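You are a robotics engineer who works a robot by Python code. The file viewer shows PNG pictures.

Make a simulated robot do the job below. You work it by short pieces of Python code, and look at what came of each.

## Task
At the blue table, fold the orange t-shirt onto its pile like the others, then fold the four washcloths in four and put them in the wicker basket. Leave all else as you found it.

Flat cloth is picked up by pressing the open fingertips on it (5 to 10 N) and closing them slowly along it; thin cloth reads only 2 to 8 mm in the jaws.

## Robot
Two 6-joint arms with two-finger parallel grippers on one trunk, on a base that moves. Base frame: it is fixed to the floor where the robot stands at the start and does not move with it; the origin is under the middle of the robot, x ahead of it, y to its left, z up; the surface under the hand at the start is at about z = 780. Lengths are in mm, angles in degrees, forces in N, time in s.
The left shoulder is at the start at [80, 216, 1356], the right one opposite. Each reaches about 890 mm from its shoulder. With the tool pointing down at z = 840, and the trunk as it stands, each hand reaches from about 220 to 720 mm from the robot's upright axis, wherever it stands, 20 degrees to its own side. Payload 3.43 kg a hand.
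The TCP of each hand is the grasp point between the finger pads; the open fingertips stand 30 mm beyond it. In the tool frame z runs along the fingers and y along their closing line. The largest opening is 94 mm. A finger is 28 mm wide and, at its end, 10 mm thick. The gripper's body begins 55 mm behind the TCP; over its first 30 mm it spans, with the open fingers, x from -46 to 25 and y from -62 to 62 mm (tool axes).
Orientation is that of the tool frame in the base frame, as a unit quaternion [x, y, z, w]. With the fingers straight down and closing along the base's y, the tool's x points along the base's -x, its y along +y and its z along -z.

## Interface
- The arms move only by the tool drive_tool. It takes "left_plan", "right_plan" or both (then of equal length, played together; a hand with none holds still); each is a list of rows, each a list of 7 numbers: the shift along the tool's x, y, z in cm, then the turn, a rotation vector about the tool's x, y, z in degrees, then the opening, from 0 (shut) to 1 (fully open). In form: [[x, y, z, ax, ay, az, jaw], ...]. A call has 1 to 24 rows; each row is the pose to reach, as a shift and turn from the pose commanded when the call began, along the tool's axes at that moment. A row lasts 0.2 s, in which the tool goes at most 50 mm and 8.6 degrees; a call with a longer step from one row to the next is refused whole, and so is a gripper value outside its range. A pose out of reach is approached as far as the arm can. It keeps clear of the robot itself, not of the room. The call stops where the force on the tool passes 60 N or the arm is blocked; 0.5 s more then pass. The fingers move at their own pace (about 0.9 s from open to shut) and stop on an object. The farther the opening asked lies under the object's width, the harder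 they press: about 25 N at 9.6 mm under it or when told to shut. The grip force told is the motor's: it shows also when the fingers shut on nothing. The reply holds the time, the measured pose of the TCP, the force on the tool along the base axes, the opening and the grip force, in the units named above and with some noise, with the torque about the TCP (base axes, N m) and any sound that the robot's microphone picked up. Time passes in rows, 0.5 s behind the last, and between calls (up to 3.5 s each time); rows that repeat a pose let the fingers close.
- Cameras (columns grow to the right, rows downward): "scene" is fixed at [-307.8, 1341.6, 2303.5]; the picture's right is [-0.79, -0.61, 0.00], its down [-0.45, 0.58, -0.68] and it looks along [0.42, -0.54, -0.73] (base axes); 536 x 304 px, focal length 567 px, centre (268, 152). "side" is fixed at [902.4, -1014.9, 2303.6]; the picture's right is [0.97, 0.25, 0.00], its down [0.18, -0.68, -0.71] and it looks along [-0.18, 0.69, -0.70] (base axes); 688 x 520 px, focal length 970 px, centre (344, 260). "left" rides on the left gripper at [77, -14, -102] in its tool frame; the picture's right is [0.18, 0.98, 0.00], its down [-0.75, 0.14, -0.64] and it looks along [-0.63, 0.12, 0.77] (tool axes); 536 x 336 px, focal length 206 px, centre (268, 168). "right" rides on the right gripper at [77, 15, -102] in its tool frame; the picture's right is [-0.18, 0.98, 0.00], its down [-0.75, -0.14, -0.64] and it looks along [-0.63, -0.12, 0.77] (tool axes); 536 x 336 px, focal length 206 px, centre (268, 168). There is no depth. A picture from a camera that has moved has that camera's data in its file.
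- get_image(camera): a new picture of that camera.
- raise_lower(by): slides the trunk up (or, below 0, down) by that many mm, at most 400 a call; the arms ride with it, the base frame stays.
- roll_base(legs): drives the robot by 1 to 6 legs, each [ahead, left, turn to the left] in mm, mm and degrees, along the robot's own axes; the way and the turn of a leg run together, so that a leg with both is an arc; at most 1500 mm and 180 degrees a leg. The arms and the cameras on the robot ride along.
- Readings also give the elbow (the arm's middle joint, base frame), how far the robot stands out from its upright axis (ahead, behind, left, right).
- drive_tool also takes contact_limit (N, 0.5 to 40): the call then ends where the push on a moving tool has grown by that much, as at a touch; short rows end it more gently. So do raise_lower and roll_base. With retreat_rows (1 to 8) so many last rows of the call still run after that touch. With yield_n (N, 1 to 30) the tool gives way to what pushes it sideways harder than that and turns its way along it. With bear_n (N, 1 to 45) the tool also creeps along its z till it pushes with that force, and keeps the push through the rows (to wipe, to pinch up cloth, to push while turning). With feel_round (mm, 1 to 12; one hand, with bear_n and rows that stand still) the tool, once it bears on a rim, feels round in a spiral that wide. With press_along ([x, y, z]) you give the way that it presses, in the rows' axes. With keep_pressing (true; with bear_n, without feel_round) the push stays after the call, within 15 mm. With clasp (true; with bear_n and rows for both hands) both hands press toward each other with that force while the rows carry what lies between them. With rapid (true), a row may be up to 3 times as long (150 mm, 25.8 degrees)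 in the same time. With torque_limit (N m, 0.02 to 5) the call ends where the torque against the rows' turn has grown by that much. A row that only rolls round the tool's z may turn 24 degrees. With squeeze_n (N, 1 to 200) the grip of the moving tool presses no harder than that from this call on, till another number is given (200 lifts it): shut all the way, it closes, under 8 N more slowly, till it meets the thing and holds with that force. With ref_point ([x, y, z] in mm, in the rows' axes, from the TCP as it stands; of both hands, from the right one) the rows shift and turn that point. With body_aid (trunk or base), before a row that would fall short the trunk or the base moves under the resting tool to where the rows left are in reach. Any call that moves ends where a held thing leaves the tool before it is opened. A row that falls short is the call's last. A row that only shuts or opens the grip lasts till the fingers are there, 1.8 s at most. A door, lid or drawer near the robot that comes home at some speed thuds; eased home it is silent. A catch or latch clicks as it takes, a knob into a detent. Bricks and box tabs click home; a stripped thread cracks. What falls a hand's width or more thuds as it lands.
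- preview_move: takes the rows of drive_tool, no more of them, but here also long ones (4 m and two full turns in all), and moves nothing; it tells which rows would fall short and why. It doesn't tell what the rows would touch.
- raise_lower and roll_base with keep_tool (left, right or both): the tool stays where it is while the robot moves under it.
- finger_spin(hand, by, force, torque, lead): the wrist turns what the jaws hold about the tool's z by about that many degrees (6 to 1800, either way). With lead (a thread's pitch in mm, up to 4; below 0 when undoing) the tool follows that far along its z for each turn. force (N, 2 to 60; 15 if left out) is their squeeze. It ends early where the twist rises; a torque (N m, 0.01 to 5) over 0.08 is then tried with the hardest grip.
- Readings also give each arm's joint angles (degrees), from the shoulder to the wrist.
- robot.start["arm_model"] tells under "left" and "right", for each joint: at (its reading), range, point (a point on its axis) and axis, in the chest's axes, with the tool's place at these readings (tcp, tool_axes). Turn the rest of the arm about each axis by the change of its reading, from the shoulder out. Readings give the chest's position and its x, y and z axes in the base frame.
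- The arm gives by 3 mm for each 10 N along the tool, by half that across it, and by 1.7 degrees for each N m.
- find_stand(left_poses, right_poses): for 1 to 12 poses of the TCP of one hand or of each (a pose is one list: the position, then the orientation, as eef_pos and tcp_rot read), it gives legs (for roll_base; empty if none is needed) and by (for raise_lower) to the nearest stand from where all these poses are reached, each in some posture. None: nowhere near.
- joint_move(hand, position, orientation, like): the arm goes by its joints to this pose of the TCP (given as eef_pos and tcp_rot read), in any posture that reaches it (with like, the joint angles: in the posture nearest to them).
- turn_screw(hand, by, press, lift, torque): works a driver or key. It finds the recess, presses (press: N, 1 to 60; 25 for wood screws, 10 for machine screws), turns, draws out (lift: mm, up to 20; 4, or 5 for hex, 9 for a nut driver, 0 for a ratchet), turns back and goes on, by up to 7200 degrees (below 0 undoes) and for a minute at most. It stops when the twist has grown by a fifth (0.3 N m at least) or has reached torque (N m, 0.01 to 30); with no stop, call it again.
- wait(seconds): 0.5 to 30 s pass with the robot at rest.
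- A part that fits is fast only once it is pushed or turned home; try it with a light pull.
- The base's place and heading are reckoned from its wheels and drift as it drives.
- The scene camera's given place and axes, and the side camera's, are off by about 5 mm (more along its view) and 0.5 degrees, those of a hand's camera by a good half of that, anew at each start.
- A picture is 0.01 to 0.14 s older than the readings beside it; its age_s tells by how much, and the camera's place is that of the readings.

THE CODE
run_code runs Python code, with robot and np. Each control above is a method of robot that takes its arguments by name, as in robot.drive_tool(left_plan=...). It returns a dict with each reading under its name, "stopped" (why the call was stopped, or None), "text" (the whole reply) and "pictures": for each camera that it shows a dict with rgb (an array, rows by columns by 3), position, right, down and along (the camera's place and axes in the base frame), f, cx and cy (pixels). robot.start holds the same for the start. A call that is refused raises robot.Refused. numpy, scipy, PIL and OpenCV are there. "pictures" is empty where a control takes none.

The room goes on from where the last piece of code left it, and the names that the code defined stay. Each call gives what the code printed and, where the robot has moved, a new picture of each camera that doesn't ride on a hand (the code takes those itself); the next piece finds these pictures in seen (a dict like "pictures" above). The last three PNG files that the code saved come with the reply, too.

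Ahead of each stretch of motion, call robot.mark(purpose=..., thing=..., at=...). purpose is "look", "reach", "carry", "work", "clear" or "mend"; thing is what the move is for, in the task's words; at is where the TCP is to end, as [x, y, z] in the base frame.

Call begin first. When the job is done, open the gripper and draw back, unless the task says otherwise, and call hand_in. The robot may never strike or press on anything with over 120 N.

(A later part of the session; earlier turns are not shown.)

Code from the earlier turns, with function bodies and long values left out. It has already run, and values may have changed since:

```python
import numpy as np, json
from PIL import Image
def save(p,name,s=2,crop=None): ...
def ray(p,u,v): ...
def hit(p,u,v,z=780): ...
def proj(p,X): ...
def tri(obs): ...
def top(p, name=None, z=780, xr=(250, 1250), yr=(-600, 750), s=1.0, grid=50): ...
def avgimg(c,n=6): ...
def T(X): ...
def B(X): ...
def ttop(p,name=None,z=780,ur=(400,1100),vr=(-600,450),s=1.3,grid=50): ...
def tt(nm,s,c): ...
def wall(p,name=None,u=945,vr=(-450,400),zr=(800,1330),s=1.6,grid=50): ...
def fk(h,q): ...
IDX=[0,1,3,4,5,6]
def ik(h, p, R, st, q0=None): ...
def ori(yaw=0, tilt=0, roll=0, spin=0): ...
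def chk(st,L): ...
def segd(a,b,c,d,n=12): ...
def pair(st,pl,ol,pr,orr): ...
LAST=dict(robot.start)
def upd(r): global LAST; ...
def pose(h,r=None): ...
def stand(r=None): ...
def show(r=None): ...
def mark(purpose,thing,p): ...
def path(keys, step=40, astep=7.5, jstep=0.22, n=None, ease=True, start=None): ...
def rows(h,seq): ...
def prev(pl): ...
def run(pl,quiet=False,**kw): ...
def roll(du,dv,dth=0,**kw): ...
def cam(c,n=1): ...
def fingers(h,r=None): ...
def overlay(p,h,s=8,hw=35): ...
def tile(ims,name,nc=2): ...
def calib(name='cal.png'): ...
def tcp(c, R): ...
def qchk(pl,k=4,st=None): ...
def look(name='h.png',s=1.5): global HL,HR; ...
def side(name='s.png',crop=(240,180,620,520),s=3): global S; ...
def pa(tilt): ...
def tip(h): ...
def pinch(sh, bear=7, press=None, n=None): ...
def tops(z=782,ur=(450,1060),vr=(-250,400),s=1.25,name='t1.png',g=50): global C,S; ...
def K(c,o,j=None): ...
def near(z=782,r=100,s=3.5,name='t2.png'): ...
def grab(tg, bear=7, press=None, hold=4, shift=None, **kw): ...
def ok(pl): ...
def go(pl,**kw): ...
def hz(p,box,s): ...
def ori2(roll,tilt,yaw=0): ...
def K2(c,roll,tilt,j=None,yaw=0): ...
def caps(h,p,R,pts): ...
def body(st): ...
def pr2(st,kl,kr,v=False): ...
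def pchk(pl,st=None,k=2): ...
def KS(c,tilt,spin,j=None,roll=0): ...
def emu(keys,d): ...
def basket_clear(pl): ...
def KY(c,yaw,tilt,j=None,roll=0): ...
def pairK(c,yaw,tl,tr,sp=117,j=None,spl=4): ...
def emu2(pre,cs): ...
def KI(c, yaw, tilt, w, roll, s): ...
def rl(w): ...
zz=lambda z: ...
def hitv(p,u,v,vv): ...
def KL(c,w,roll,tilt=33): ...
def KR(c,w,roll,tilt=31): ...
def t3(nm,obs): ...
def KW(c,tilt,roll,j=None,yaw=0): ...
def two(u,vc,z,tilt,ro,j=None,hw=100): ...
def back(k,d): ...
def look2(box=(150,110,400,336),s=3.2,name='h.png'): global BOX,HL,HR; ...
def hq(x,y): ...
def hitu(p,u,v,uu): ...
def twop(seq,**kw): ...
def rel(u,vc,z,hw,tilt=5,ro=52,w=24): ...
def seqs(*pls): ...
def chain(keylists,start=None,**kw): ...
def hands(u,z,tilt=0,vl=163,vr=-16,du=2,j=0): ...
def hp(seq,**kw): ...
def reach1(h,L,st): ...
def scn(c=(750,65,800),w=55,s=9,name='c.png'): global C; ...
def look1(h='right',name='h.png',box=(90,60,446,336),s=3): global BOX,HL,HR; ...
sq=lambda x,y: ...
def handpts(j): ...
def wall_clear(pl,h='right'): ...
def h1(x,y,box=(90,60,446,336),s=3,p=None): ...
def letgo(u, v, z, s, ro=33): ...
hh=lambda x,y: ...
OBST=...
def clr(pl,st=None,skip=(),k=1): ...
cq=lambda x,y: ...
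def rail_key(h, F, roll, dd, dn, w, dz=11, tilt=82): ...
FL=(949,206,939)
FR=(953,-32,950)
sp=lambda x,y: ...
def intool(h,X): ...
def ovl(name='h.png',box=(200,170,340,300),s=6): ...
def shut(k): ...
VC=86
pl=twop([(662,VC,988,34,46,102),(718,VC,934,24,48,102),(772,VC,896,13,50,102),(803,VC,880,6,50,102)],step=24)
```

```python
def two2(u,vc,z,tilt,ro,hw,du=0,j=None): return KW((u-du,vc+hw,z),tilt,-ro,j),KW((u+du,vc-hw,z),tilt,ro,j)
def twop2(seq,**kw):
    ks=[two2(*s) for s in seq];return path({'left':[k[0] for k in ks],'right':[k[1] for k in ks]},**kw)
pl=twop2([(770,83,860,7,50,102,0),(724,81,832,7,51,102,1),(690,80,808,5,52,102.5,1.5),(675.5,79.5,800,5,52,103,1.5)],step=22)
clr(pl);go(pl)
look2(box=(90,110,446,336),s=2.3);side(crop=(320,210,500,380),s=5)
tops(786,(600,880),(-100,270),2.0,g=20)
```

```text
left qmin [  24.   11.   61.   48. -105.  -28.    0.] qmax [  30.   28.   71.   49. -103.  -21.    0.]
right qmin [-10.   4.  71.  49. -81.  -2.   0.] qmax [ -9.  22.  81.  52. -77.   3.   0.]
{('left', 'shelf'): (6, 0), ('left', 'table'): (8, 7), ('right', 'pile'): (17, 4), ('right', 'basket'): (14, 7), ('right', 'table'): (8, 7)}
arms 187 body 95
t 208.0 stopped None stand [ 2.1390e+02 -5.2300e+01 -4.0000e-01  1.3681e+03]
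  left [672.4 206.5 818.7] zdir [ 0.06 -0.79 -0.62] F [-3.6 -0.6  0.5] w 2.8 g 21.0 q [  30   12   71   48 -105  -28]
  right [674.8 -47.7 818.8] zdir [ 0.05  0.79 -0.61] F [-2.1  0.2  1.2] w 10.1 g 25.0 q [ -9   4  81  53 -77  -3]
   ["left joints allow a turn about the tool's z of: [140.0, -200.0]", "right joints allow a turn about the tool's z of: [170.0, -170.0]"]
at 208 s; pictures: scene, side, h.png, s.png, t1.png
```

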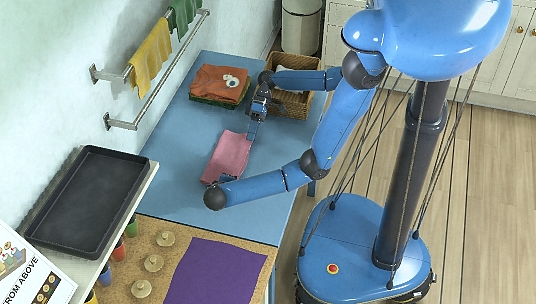

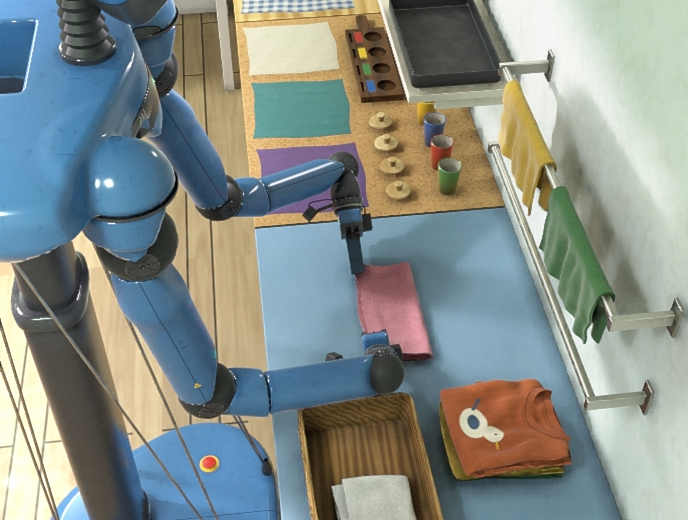

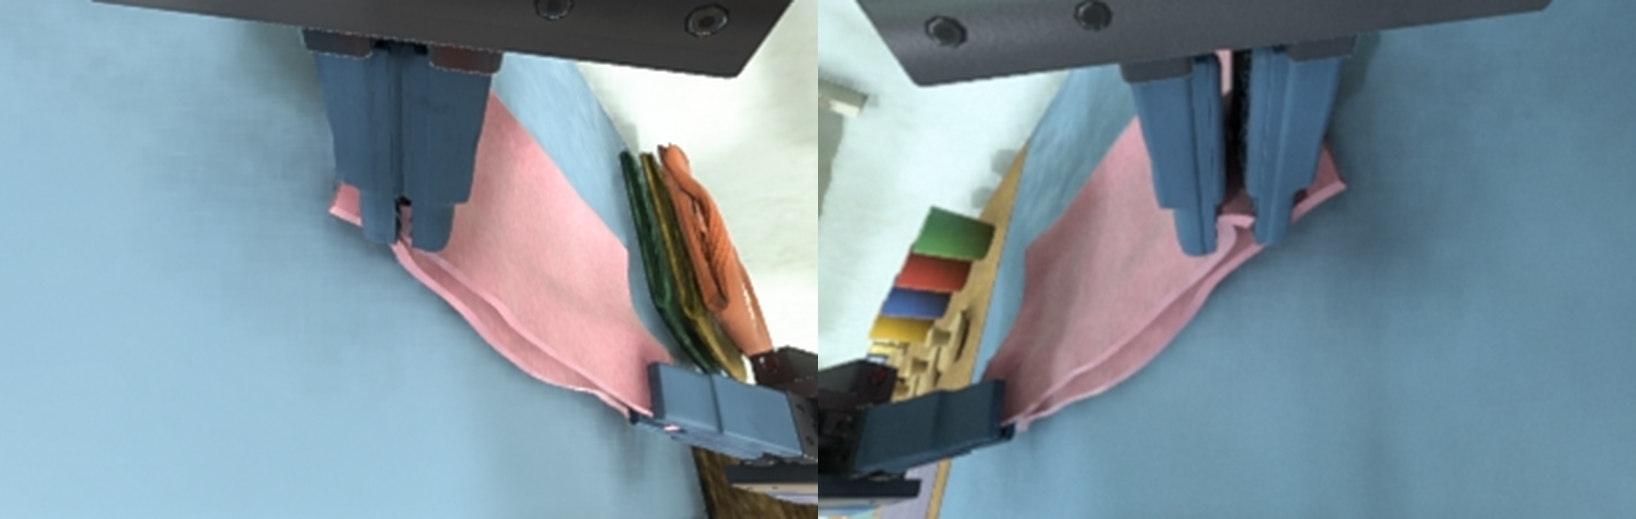

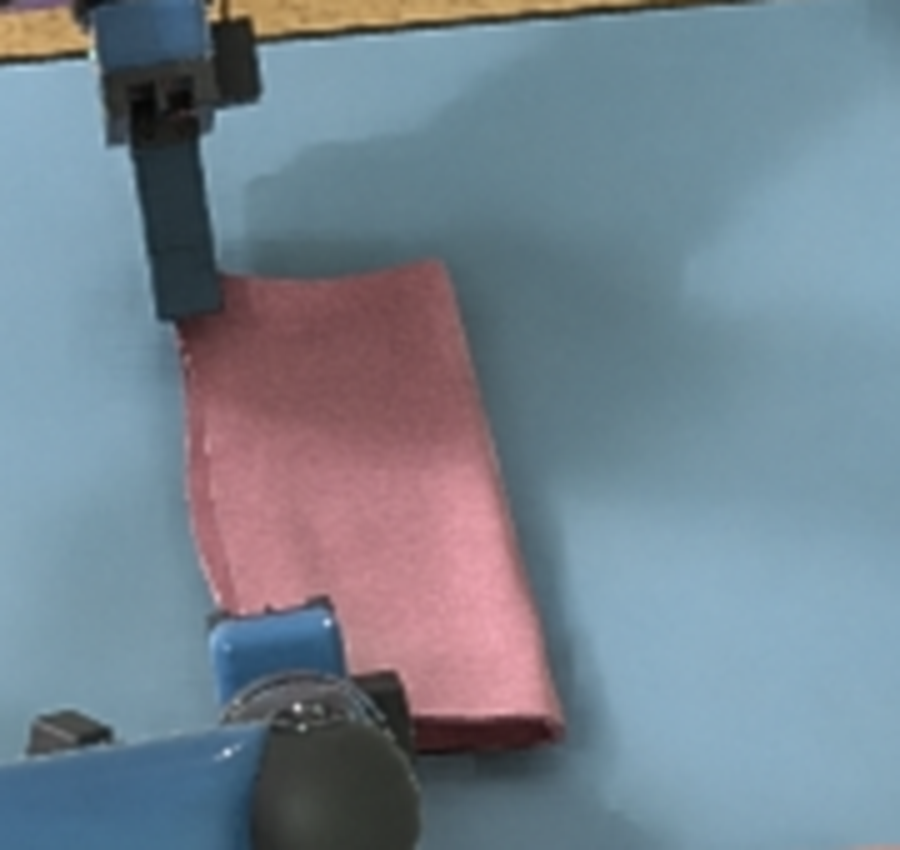

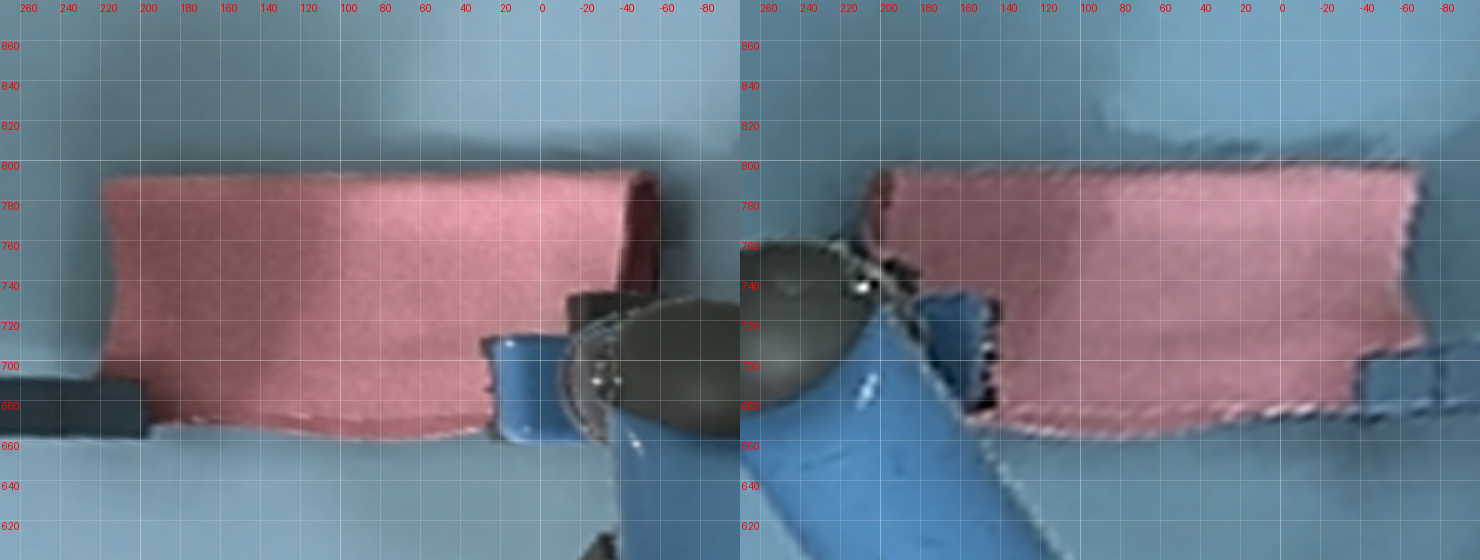

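```python
def clr(pl,st=None,skip=(),k=1,need=None):
    st=st or stand();res={}
    for h,s in pl.items():
        q=LAST[h+'_joint angles'];qm=[]
        for i in sorted(set(list(range(0,len(s),k))+[len(s)-1])):
            p,R,j=s[i];q,e,pts=ik(h,p,R,st,q);qm.append(np.r_[q[IDX],e])
            W=p+handpts(max(j,.05))@R.T
            A=np.vstack([pts[3]+(pts[5]-pts[3])*t for t in np.linspace(0,1,9)])
            for n,(a,b) in OBST.items():
                if n in skip: continue
                f=lambda X:np.linalg.norm(np.maximum(0,np.maximum(np.array(a)-X,X-np.array(b))),axis=1).min()
                d=min(f(W),f(A)-48)
                if d<res.get((h,n),(1e9,))[0]: res[(h,n)]=(int(d),i)
        qm=np.array(qm);print(h,'qmin',qm.min(0).round(),'qmax',qm.max(0).round())
    print({k_:v for k_,v in res.items() if v[0]<70})
    da=999
    if len(pl)==2:
        n=len(pl['left']);D=[pr2(st,pl['left'][i],pl['right'][i]) for i in sorted(set(list(range(0,n,3))+[n-1]))];da=min(d['d'][0] for d in D);print('arms',da,'body',min(d['body'] for d in D))
    if need is not None: assert min(v[0] for (h,n),v in res.items() if n!='table')>=need and da>25,'too close'
def rel2(u,vc,z,hw,du=0,tilt=5,ro=52,w=(24,24)):
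    out={}
    for h,s,ww in (('left',1,w[0]),('right',-1,w[1])):
        R=ori(0,tilt,-s*ro);up=-s*R[:,1];w0=max(3.,LAST[h+'_width'])
        c=np.array([u-s*du,vc+s*hw,z]);p=c-R[:,2]*30;c2=c+up*(ww-w0)/2
        out[h]=[(p+up*(ww-w0)/2,R,ww),KW(c2+[0,s*25,15],tilt+1,-s*(ro-9),ww),KW(c2+[4,s*34,44],tilt+3,-s*(ro-24),ww+8)]
    return out
gM=KW((735,78.5,789),0,0,66)
r1=rel2(675.5,79.5,800,103,1.5,w=(24,28))
def to_mid(r1,gM,park):
    c=gM[0]+gM[1][:,2]*30
    return chain([{'left':r1['left'][:1],'right':r1['right'][:1],'kw':dict(jstep=0.1,ease=False)},
      {'left':r1['left'][1:]+park,'right':r1['right'][1:]+[KW((c[0]-28,c[1]-85,850),4,14,56),KW((c[0]-5,c[1]-12,832),0,3,66),back(gM,20)],'kw':dict(step=26)}])
pl=to_mid(r1,gM,[KW((695,262,885),20,-24,44),KW((710,290,925),34,-24,52),KW((720,298,950),42,-24,56)])
clr(pl,need=6)
mark('reach','pink washcloth: middle, for the second fold',gM[0])
go(pl)
look1();tops(786,(600,880),(-100,270),2.0,g=20);side(crop=(320,210,500,380),s=5)
```

```text
left qmin [  25.    4.   72.   30. -108.  -36.    0.] qmax [ 40.  11. 111.  48. -95. -18.   0.]
right qmin [-38.   2.  49.   0. -96.  -2.   0.] qmax [-10.  37. 101.  52. -77.  38.   0.]
{('left', 'table'): (8, 2), ('right', 'pile'): (51, 0), ('right', 'basket'): (16, 0), ('right', 'table'): (5, 2)}
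arms 151 body 74
t 212.7 stopped None stand [ 2.1440e+02 -5.2200e+01 -4.0000e-01  1.3681e+03]
  left [702.2 310.9 969.9] zdir [ 0.61 -0.41 -0.68] F [-2.1 -0.8 -0.2] w 56.6 g 0.0 q [ 40   4 111  45 -96 -36]
  right [734.9  78.4 839. ] zdir [-0. -0. -1.] F [-1.8  1.9  0.1] w 66.1 g 0.1 q [-38  37  50   0 -87  38]
   ["left joints allow a turn about the tool's z of: [130.0, -200.0]", "right joints allow a turn about the tool's z of: [130.0, -210.0]"]
at 213 s; pictures: scene, side, h.png, t1.png, s.png
```

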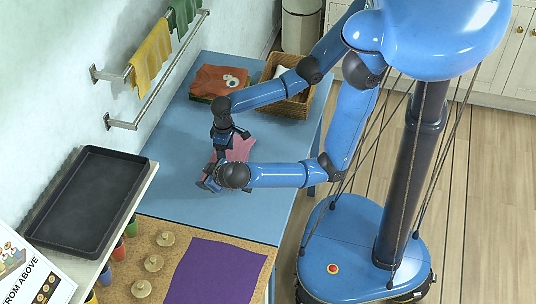

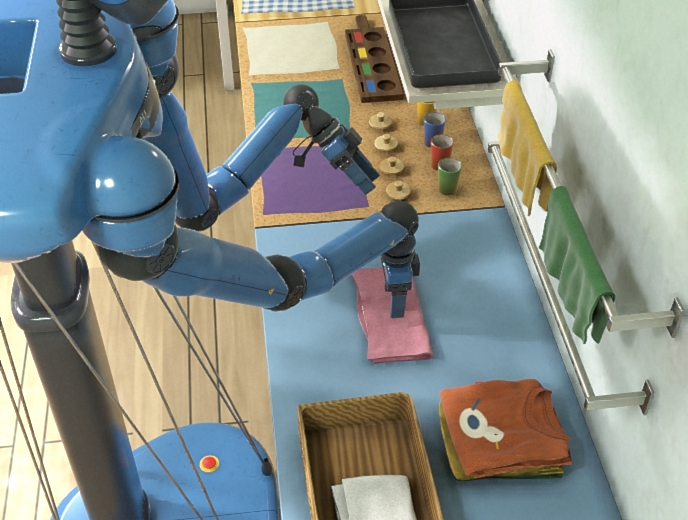

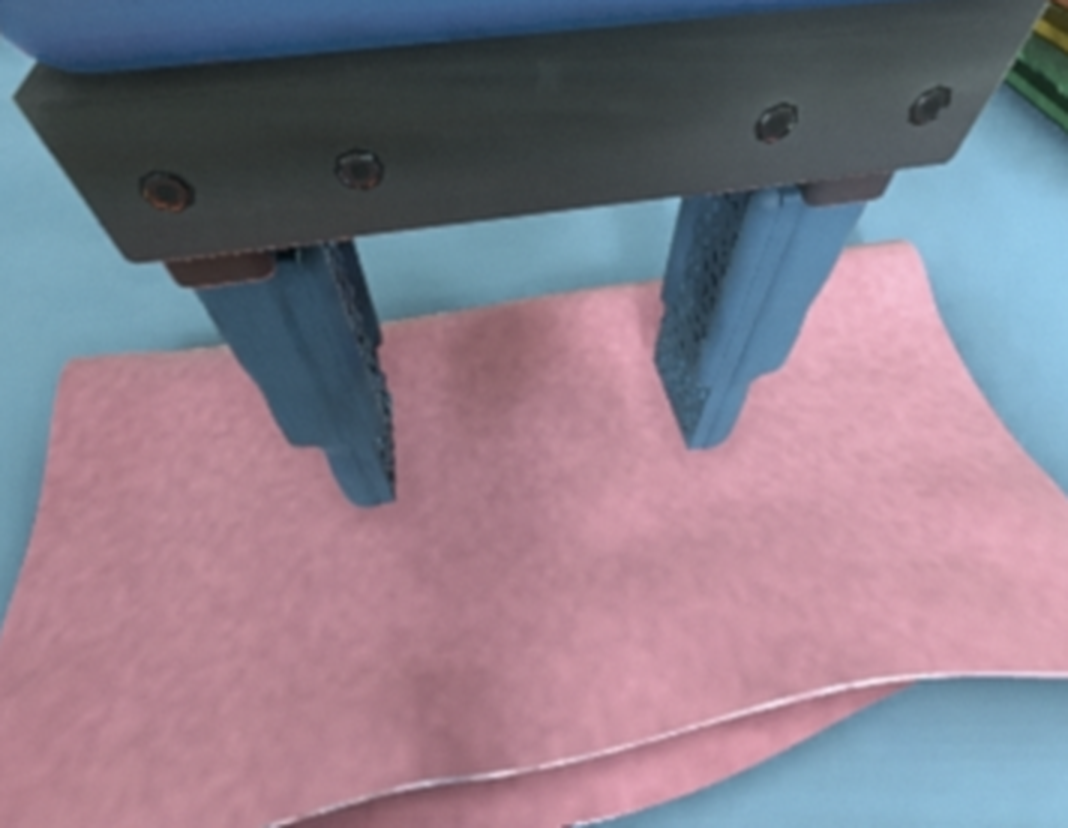

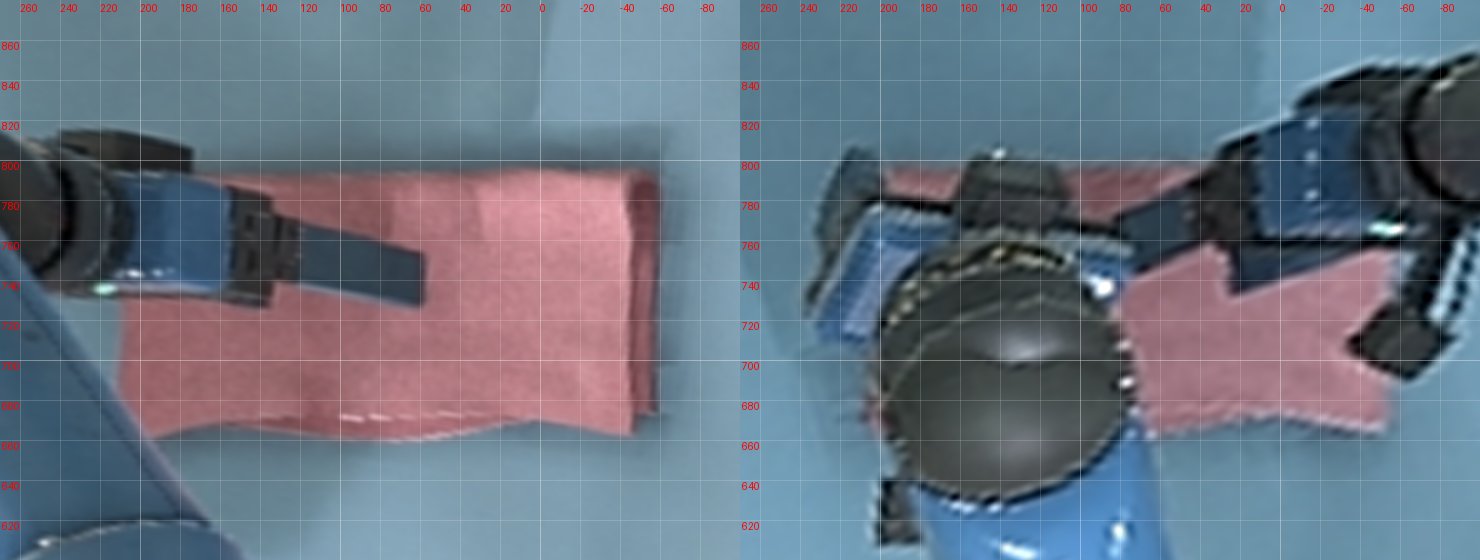

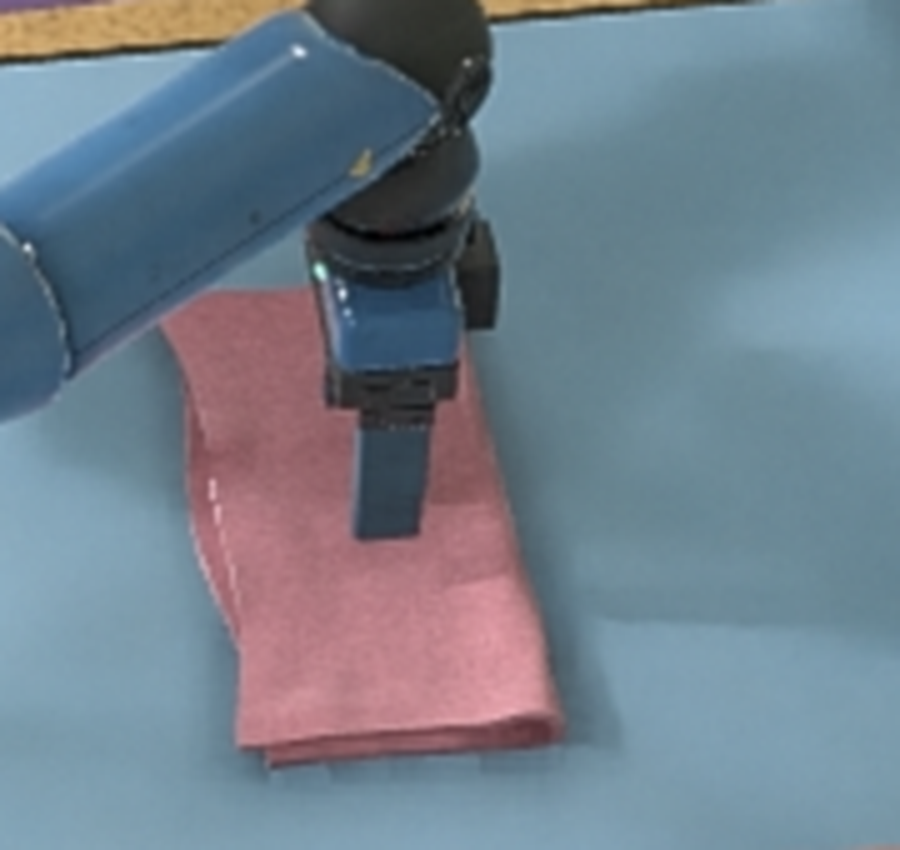

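```python
E=[T(hit(*h1(*q),z=z)) for q,z in [((64,368),797),((912,245),797),((44,490),790),((1000,418),790)]];print(np.round(E))
vm=(E[2][1]+E[3][1])/2;print(vm)
assert abs(vm-77)<6
gM=KW((734,(vm+76.5)/2+2,789),0,0,66)
mark('work','pink washcloth: second fold',gM[0])
r=grab({'right':gM},bear=9,hold=2)
if r['right_width']>8.5:
    c=tip('right')
    go(path({'right':[KW((c[0],c[1],840),0,0,0),KW((c[0]-6,c[1]-6,922),3,0,0)]},step=26))
look1();side(crop=(300,200,500,400),s=5);scn((735,75,870))
```

```text
[[785. 206. 797.]
 [786. -63. 797.]
 [750. 205. 790.]
 [723. -54. 790.]]
75.5150702811538
t 217.6 stopped None stand [ 2.1350e+02 -5.2700e+01 -4.0000e-01  1.3681e+03]
  left [701.6 310.6 970.4] zdir [ 0.61 -0.41 -0.68] F [-2.5 -0.4 -0.8] w 56.6 g 0.0 q [ 40   4 111  45 -96 -36]
  right [734.6  78.3 816.7] zdir [ 0.01 -0.   -1.  ] F [-0.3  0.1  9.4] w 14.0 g 25.0 q [-39  38  43   0 -81  38]
   ["right joints allow a turn about the tool's z of: [130.0, -210.0]"]
t 219.3 stopped None stand [ 2.1460e+02 -5.2200e+01 -4.0000e-01  1.3681e+03]
  left [702.4 310.9 970. ] zdir [ 0.61 -0.41 -0.68] F [-1.6 -1.2 -0.3] w 56.6 g 0.2 q [ 40   4 111  45 -96 -36]
  right [727.2  71.5 948.6] zdir [ 0.05  0.   -1.  ] F [-2.5  1.8  0.4] w 13.7 g 24.3 q [ -39   34   75   -2 -107   38]
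   ["right joints allow a turn about the tool's z of: [130.0, -210.0]"]
at 221 s; pictures: scene, side, h.png, s.png, c.png
```

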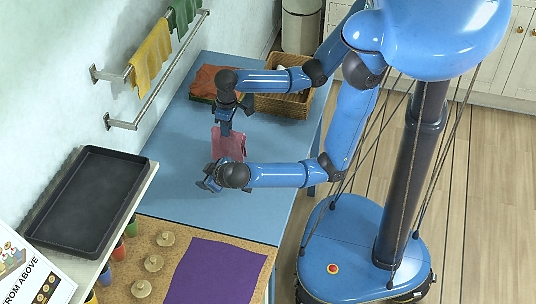

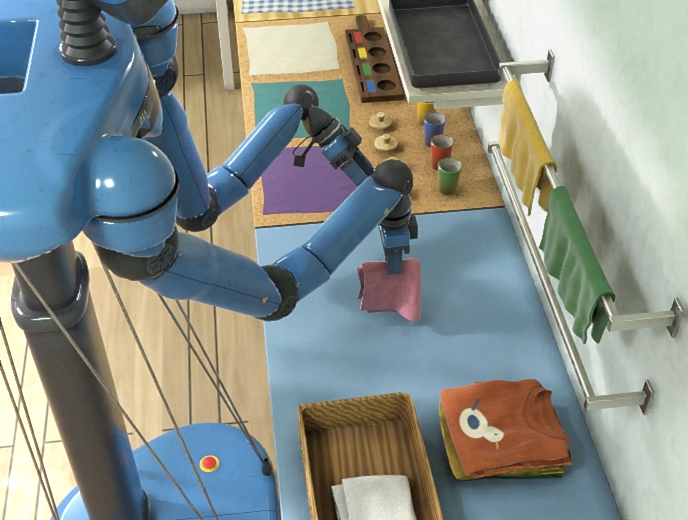

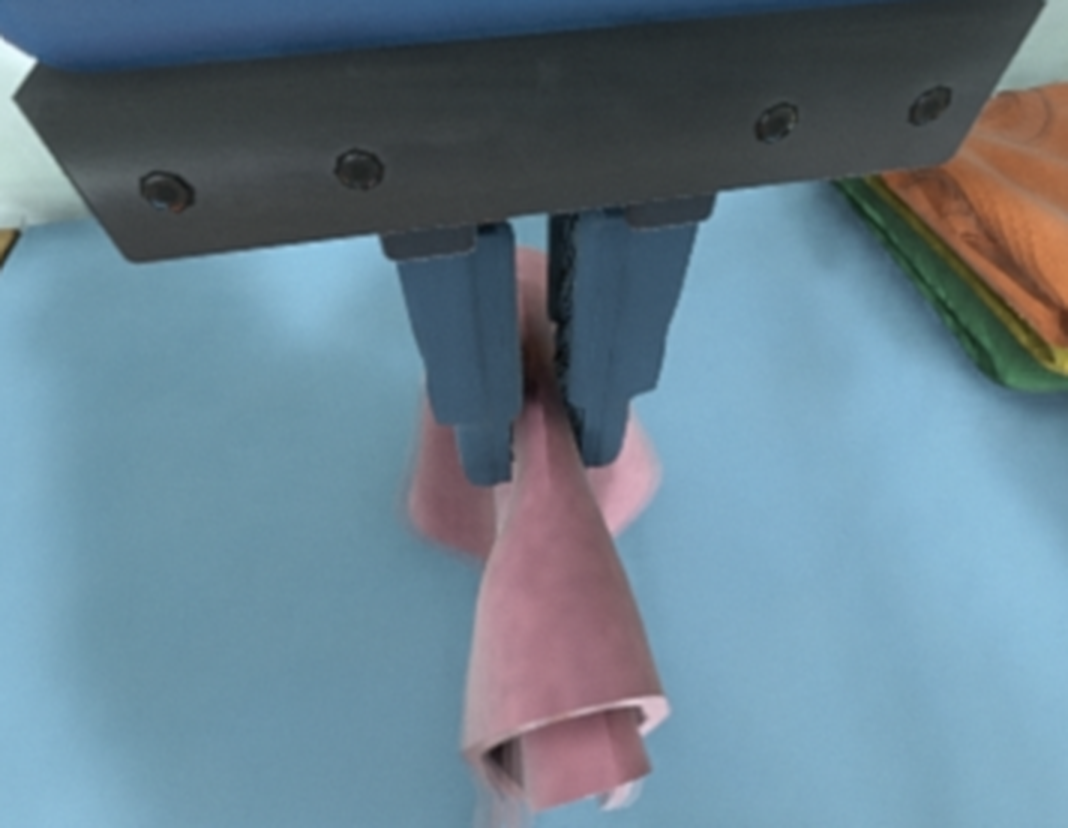

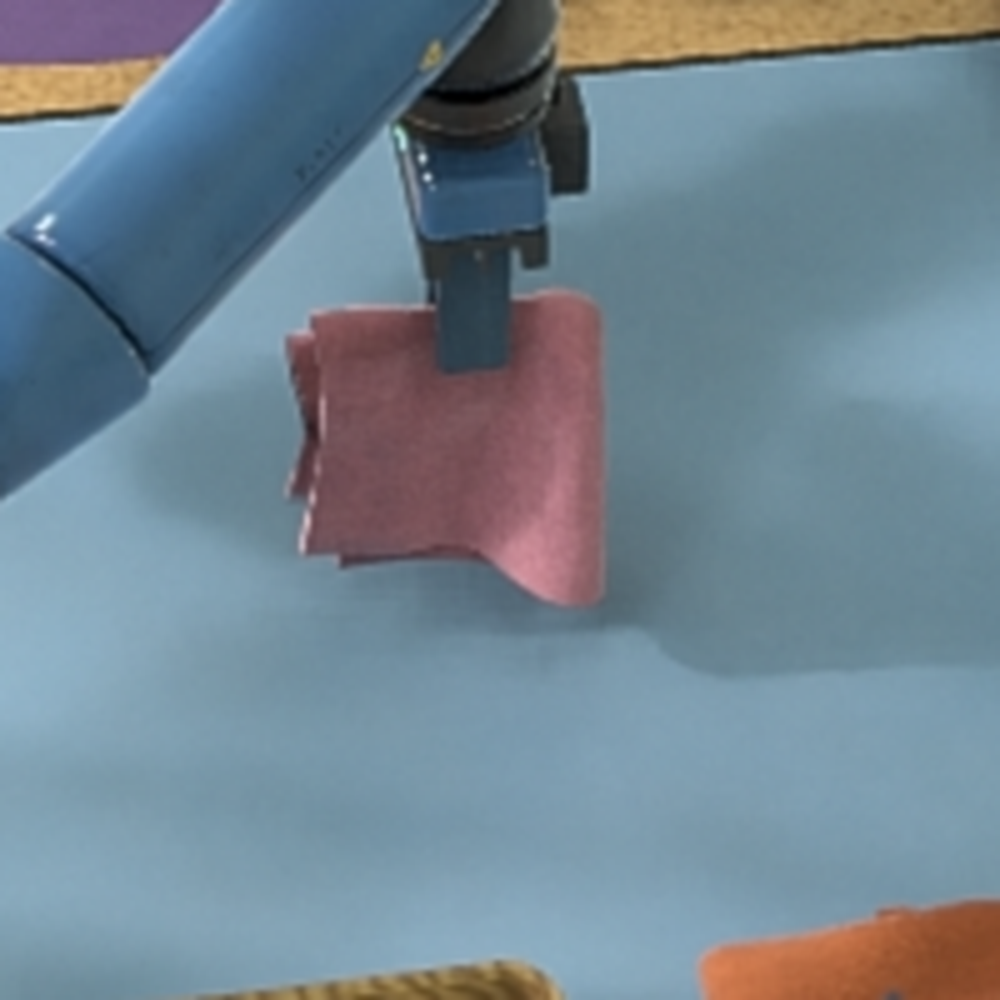

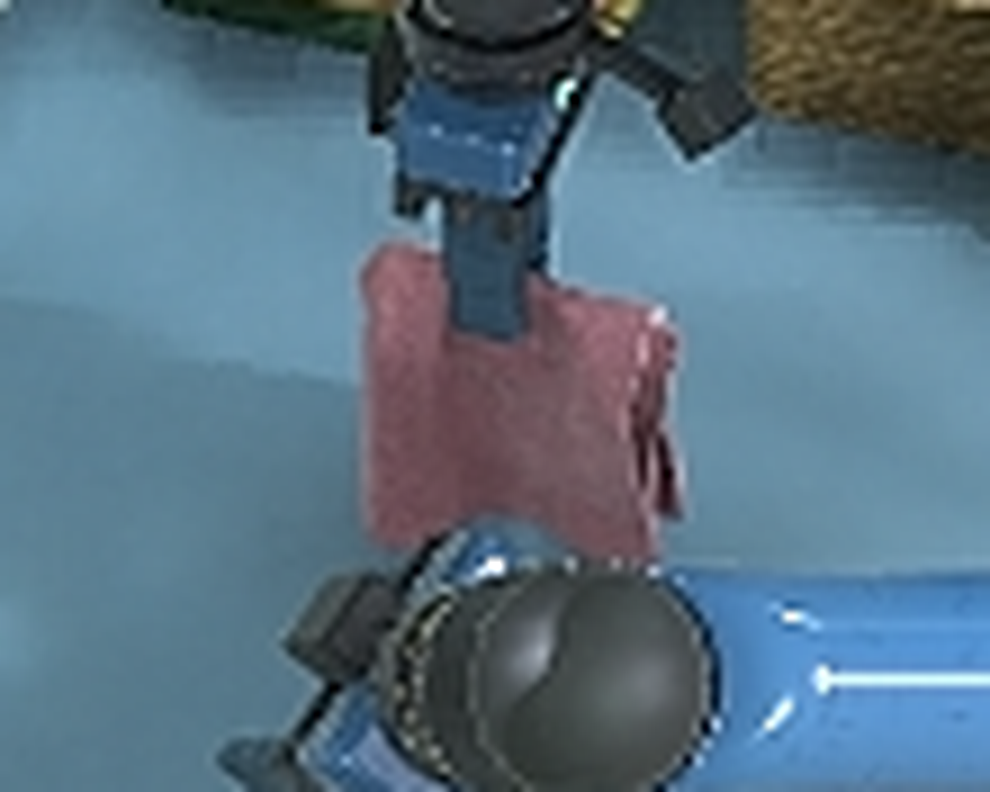

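```python
UB=626
pl=path({'right':[KW(c,t,ro,0) for c,t,ro in [((700,-15,926),7,8),((655,-125,916),12,24),((UB+4,-200,900),14,32),((UB,-252,883),12,34),((UB,-295,849),7,35),((UB,-321,825),3,34),((UB,-320,812),1,33)]]},step=27)
print(wall_clear(pl));clr(pl,skip=('basket',),need=10);ok(pl)
assert min(wall_clear(pl))>=10
mark('carry','pink washcloth into the wicker basket',pl['right'][-1][0])
go(pl)
look1();scn((620,-330,830),w=50,s=10);side(crop=(285,375,470,520),s=5)
```

```text
[228, 211, 194, 176, 159, 140, 122, 104, 82, 60, 39, 22, 16, 22, 30, 43, 49, 41, 33, 23]
right qmin [ -38.   -8.   82.   -1. -111.  -22.    0.] qmax [  29.   30.  122.   38. -102.   37.    0.]
{('right', 'table'): (24, 19)}
t 225.4 stopped None stand [ 2.1450e+02 -5.2400e+01 -4.0000e-01  1.3681e+03]
  left [702.3 310.7 970. ] zdir [ 0.61 -0.41 -0.68] F [-1.6 -1.1 -0.3] w 56.6 g 0.1 q [ 40   4 111  45 -96 -36]
  right [ 625.  -336.1  837.1] zdir [ 0.02  0.54 -0.84] F [-0.9  0.6  1.9] w 9.0 g 21.7 q [  28    3   94   31 -110  -22]
   ["right joints allow a turn about the tool's z of: [190.0, -150.0]"]
at 225 s; pictures: scene, side, h.png, c.png, s.png
```

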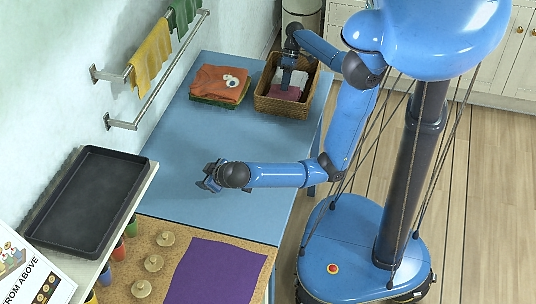

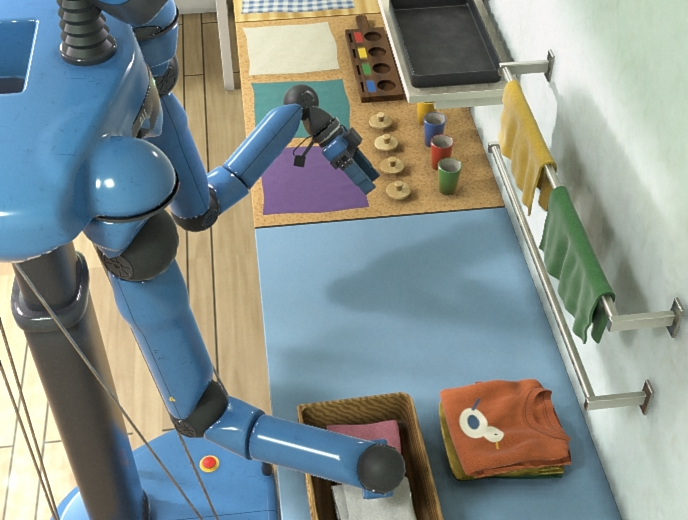

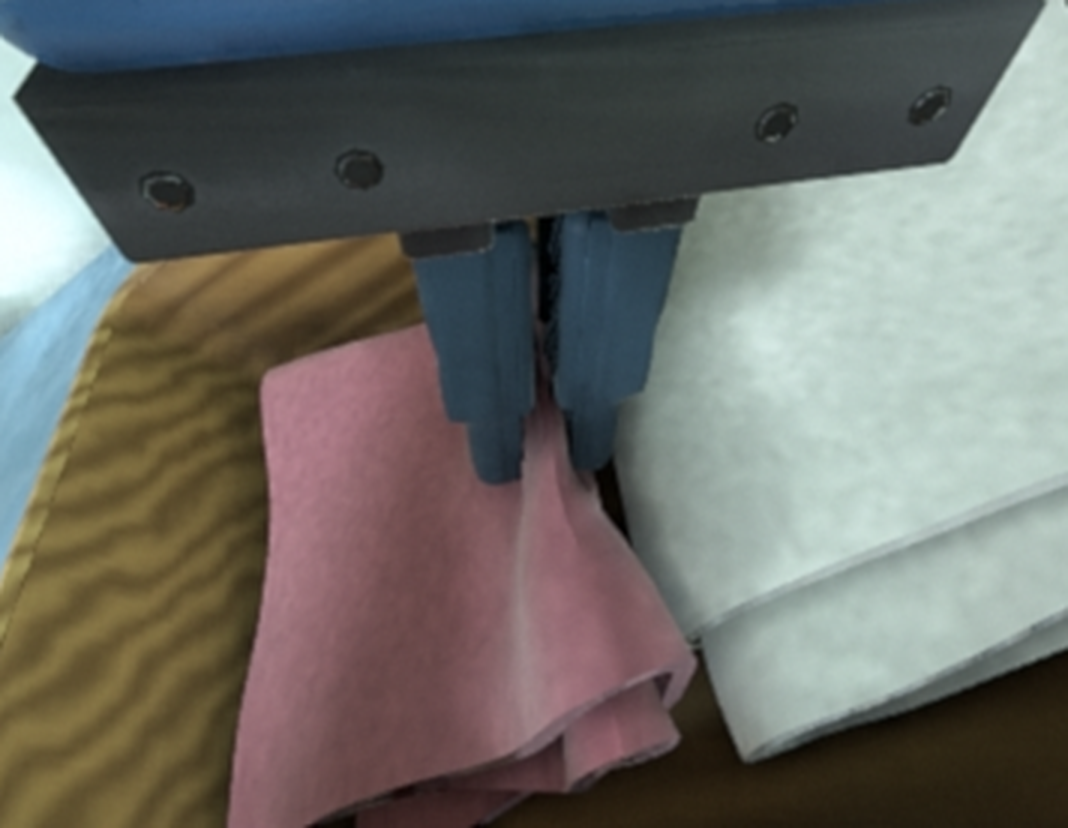

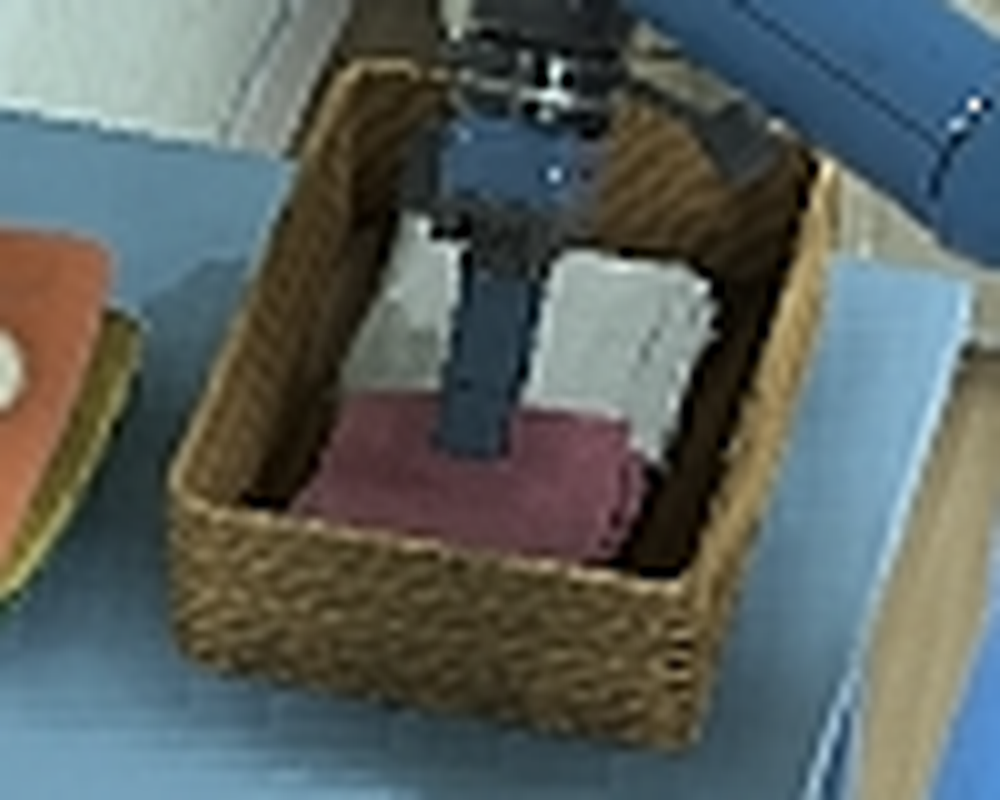

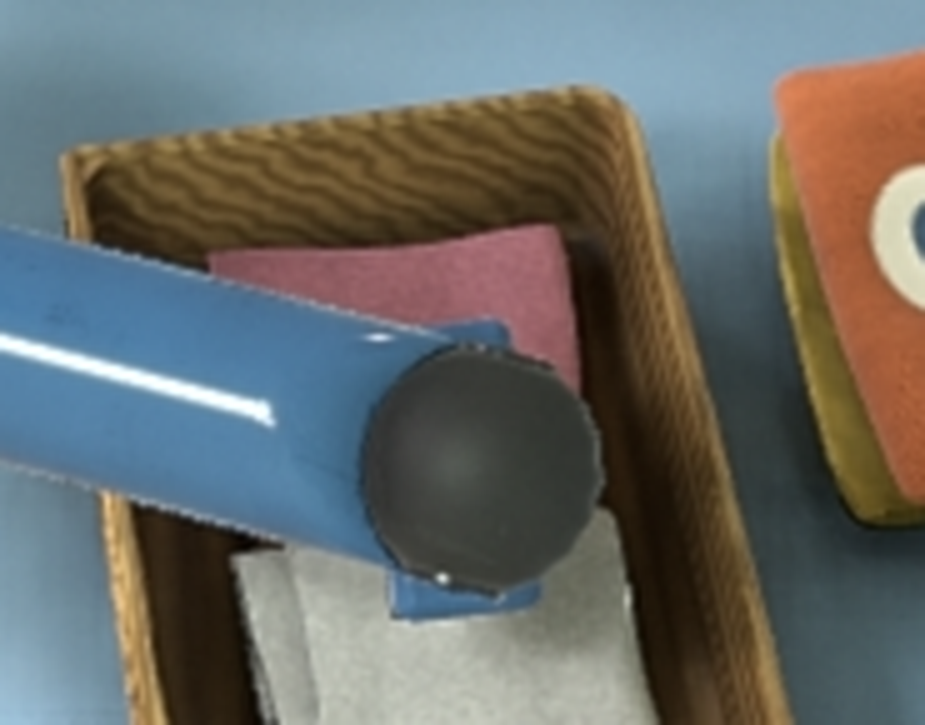

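```python
u,v,z=UB,-320,812
ks=[KW((u,v+6,z+7),1,32,32),KW((u,v-8,z+28),3,28,34),KW((u+3,v-14,z+56),7,20,42),KW((u+16,v-8,z+96),16,12,50)]
pl=chain([{'right':ks[:1],'kw':dict(jstep=0.12,ease=False)},{'right':ks[1:],'kw':dict(step=24)}])
print(wall_clear(pl));assert min(wall_clear(pl))>=10
mark('clear','pink washcloth',ks[-1][0])
go(pl)
look1(box=(20,60,536,336),s=2.4);scn((620,-330,830),w=50,s=10);side(crop=(285,375,470,520),s=5)
```

```text
[26, 28, 31, 37, 49, 62, 58, 60]
t 228.4 stopped None stand [ 2.1430e+02 -5.2400e+01 -4.0000e-01  1.3681e+03]
  left [702.1 310.7 970.1] zdir [ 0.61 -0.41 -0.68] F [-1.6 -1.2 -0.4] w 56.6 g 0.0 q [ 40   4 111  45 -96 -36]
  right [ 634.6 -333.7  936.1] zdir [ 0.26  0.21 -0.94] F [-1.5 -0.6  2.9] w 51.2 g 0.0 q [  20   -4  124   18 -108  -15]
   ["right joints allow a turn about the tool's z of: [180.0, -150.0]"]
at 228 s; pictures: scene, side, h.png, c.png, s.png
```

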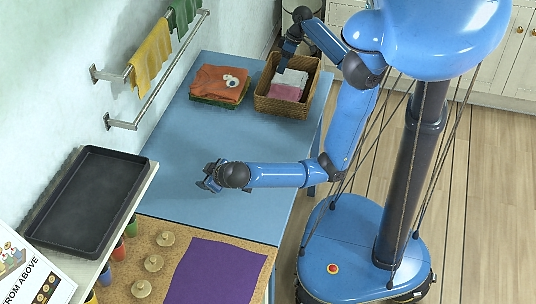

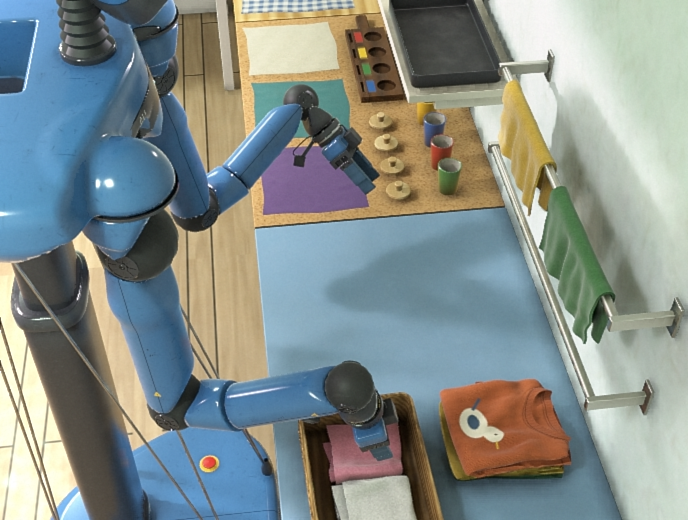

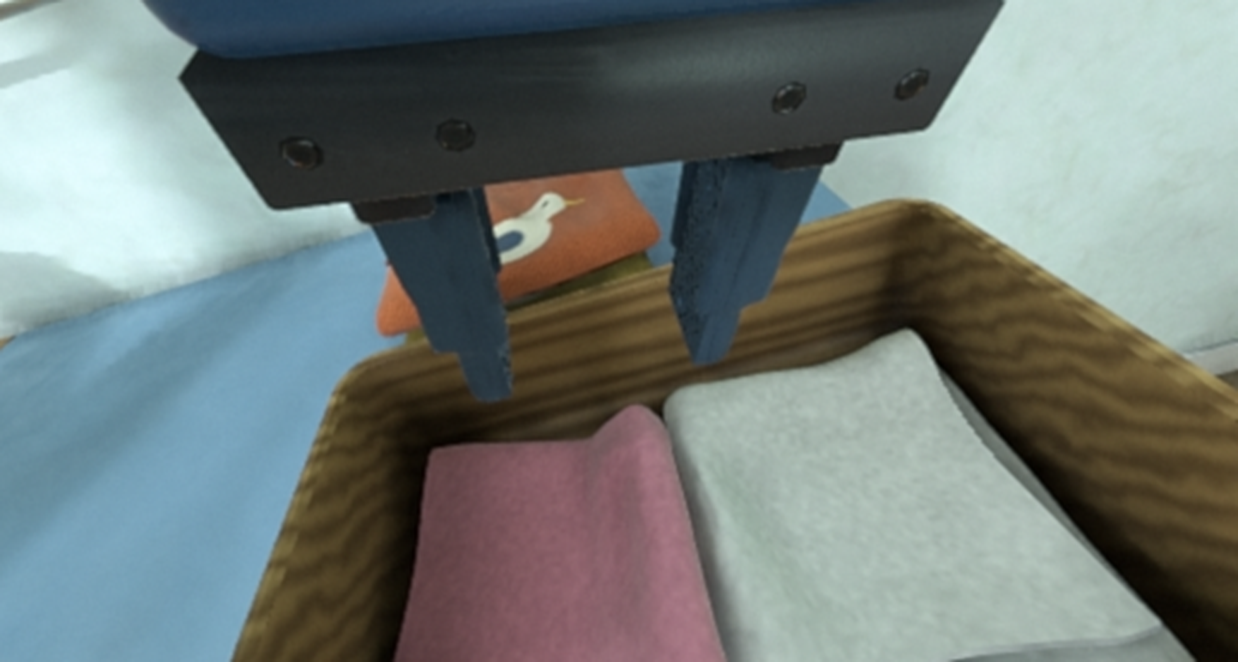

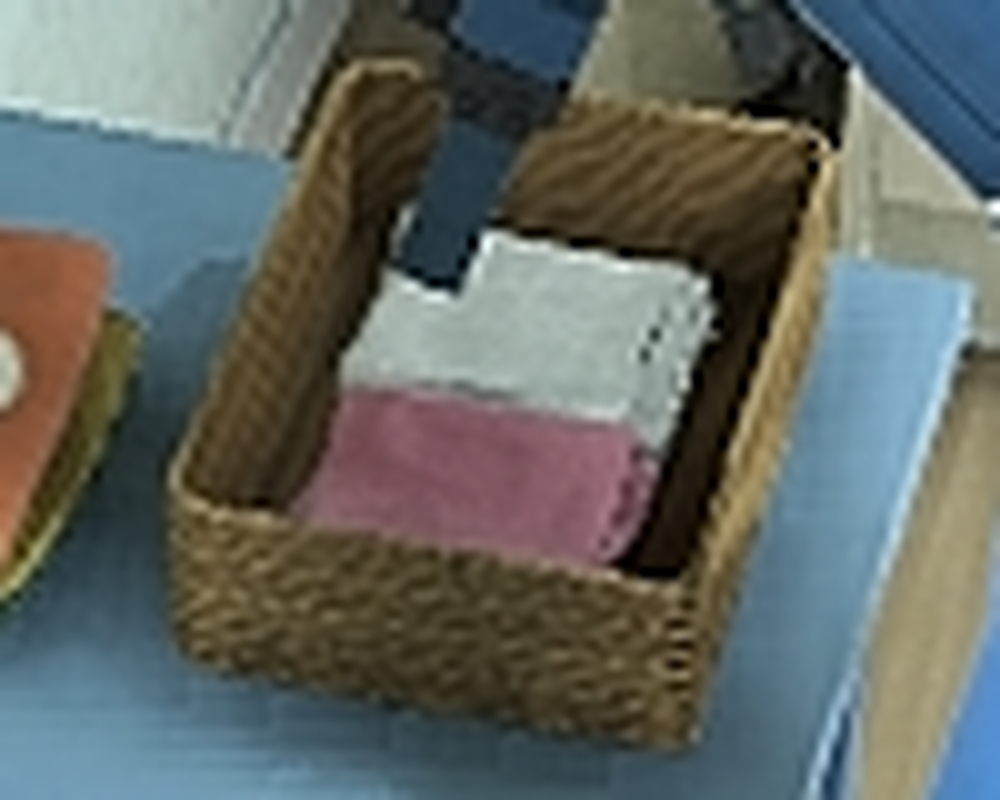

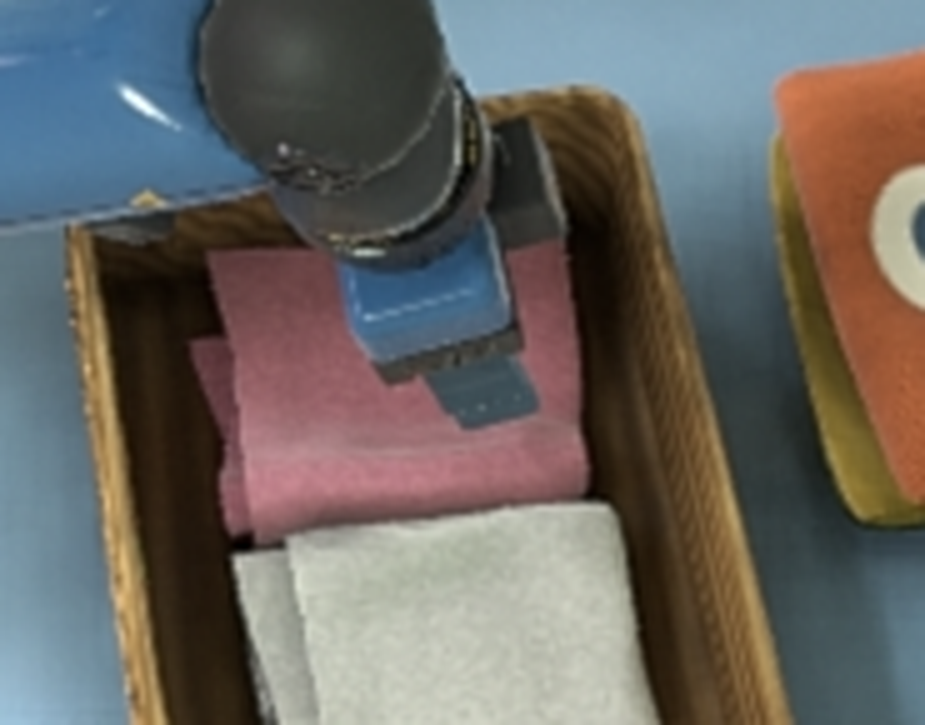

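```python
S=cam('side',8);HR=cam('right',6);C=cam('scene',8)
save(S,'s.png',10,(310,410,420,500))
im=Image.fromarray(np.asarray(HR['rgb'])[::-1,::-1].copy().astype(np.uint8)).crop((130,200,400,336)).resize((1350,680),Image.LANCZOS).point(lambda x:int(255*(x/255)**.65));im.save('h.png')
for nm,q,zs in [('top near corner',(208,252),(805,812,820)),('low corner',(192,342),(792,797)),('spine near',(255,545),(800,810)),('ridge',(245,462),(815,825,832))]:
    print(nm,[T(hit(S,*sq(*q),z=z)).round() for z in zs])
hh=lambda x,y:h1(x,y,(20,60,536,336),2.4)
t3('top far open',[hh(431,450),(S,*sq(555,226))])
cP=proj(C,B(np.array([[620,-330,830.]])))[0];cq=lambda x,y:(C,int(cP[0]-50)+x/10,int(cP[1]-40)+y/10)
t3('ridge far',[hh(637,408),(S,*sq(580,445)),cq(355,392)])
t3('ridge near',[(S,*sq(245,475)),cq(635,428)])
tile([ttop(S,None,800,(500,730),(-400,-180),4,20),ttop(HR,None,810,(500,730),(-400,-180),4,20)],'t1.png')
```

```text
top near corner [array([ 562., -209.,  805.]), array([ 562., -214.,  812.]), array([ 561., -220.,  820.])]
low corner [array([ 553., -240.,  792.]), array([ 553., -243.,  797.])]
spine near [array([ 566., -334.,  800.]), array([ 565., -340.,  810.])]
ridge [array([ 565., -309.,  815.]), array([ 565., -315.,  825.]), array([ 564., -320.,  832.])]
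top far open [ 691. -224.  818.] [[1.0, 0.2], [-0.0, 0.6]]
ridge far [ 681. -328.  827.] [[3.3, 2.8], [-1.2, 2.2], [0.1, 0.1]]
ridge near [ 565. -327.  836.] [[0.7, -0.2], [0.3, 0.1]]
at 228 s; pictures: s.png, h.png, t1.png
```

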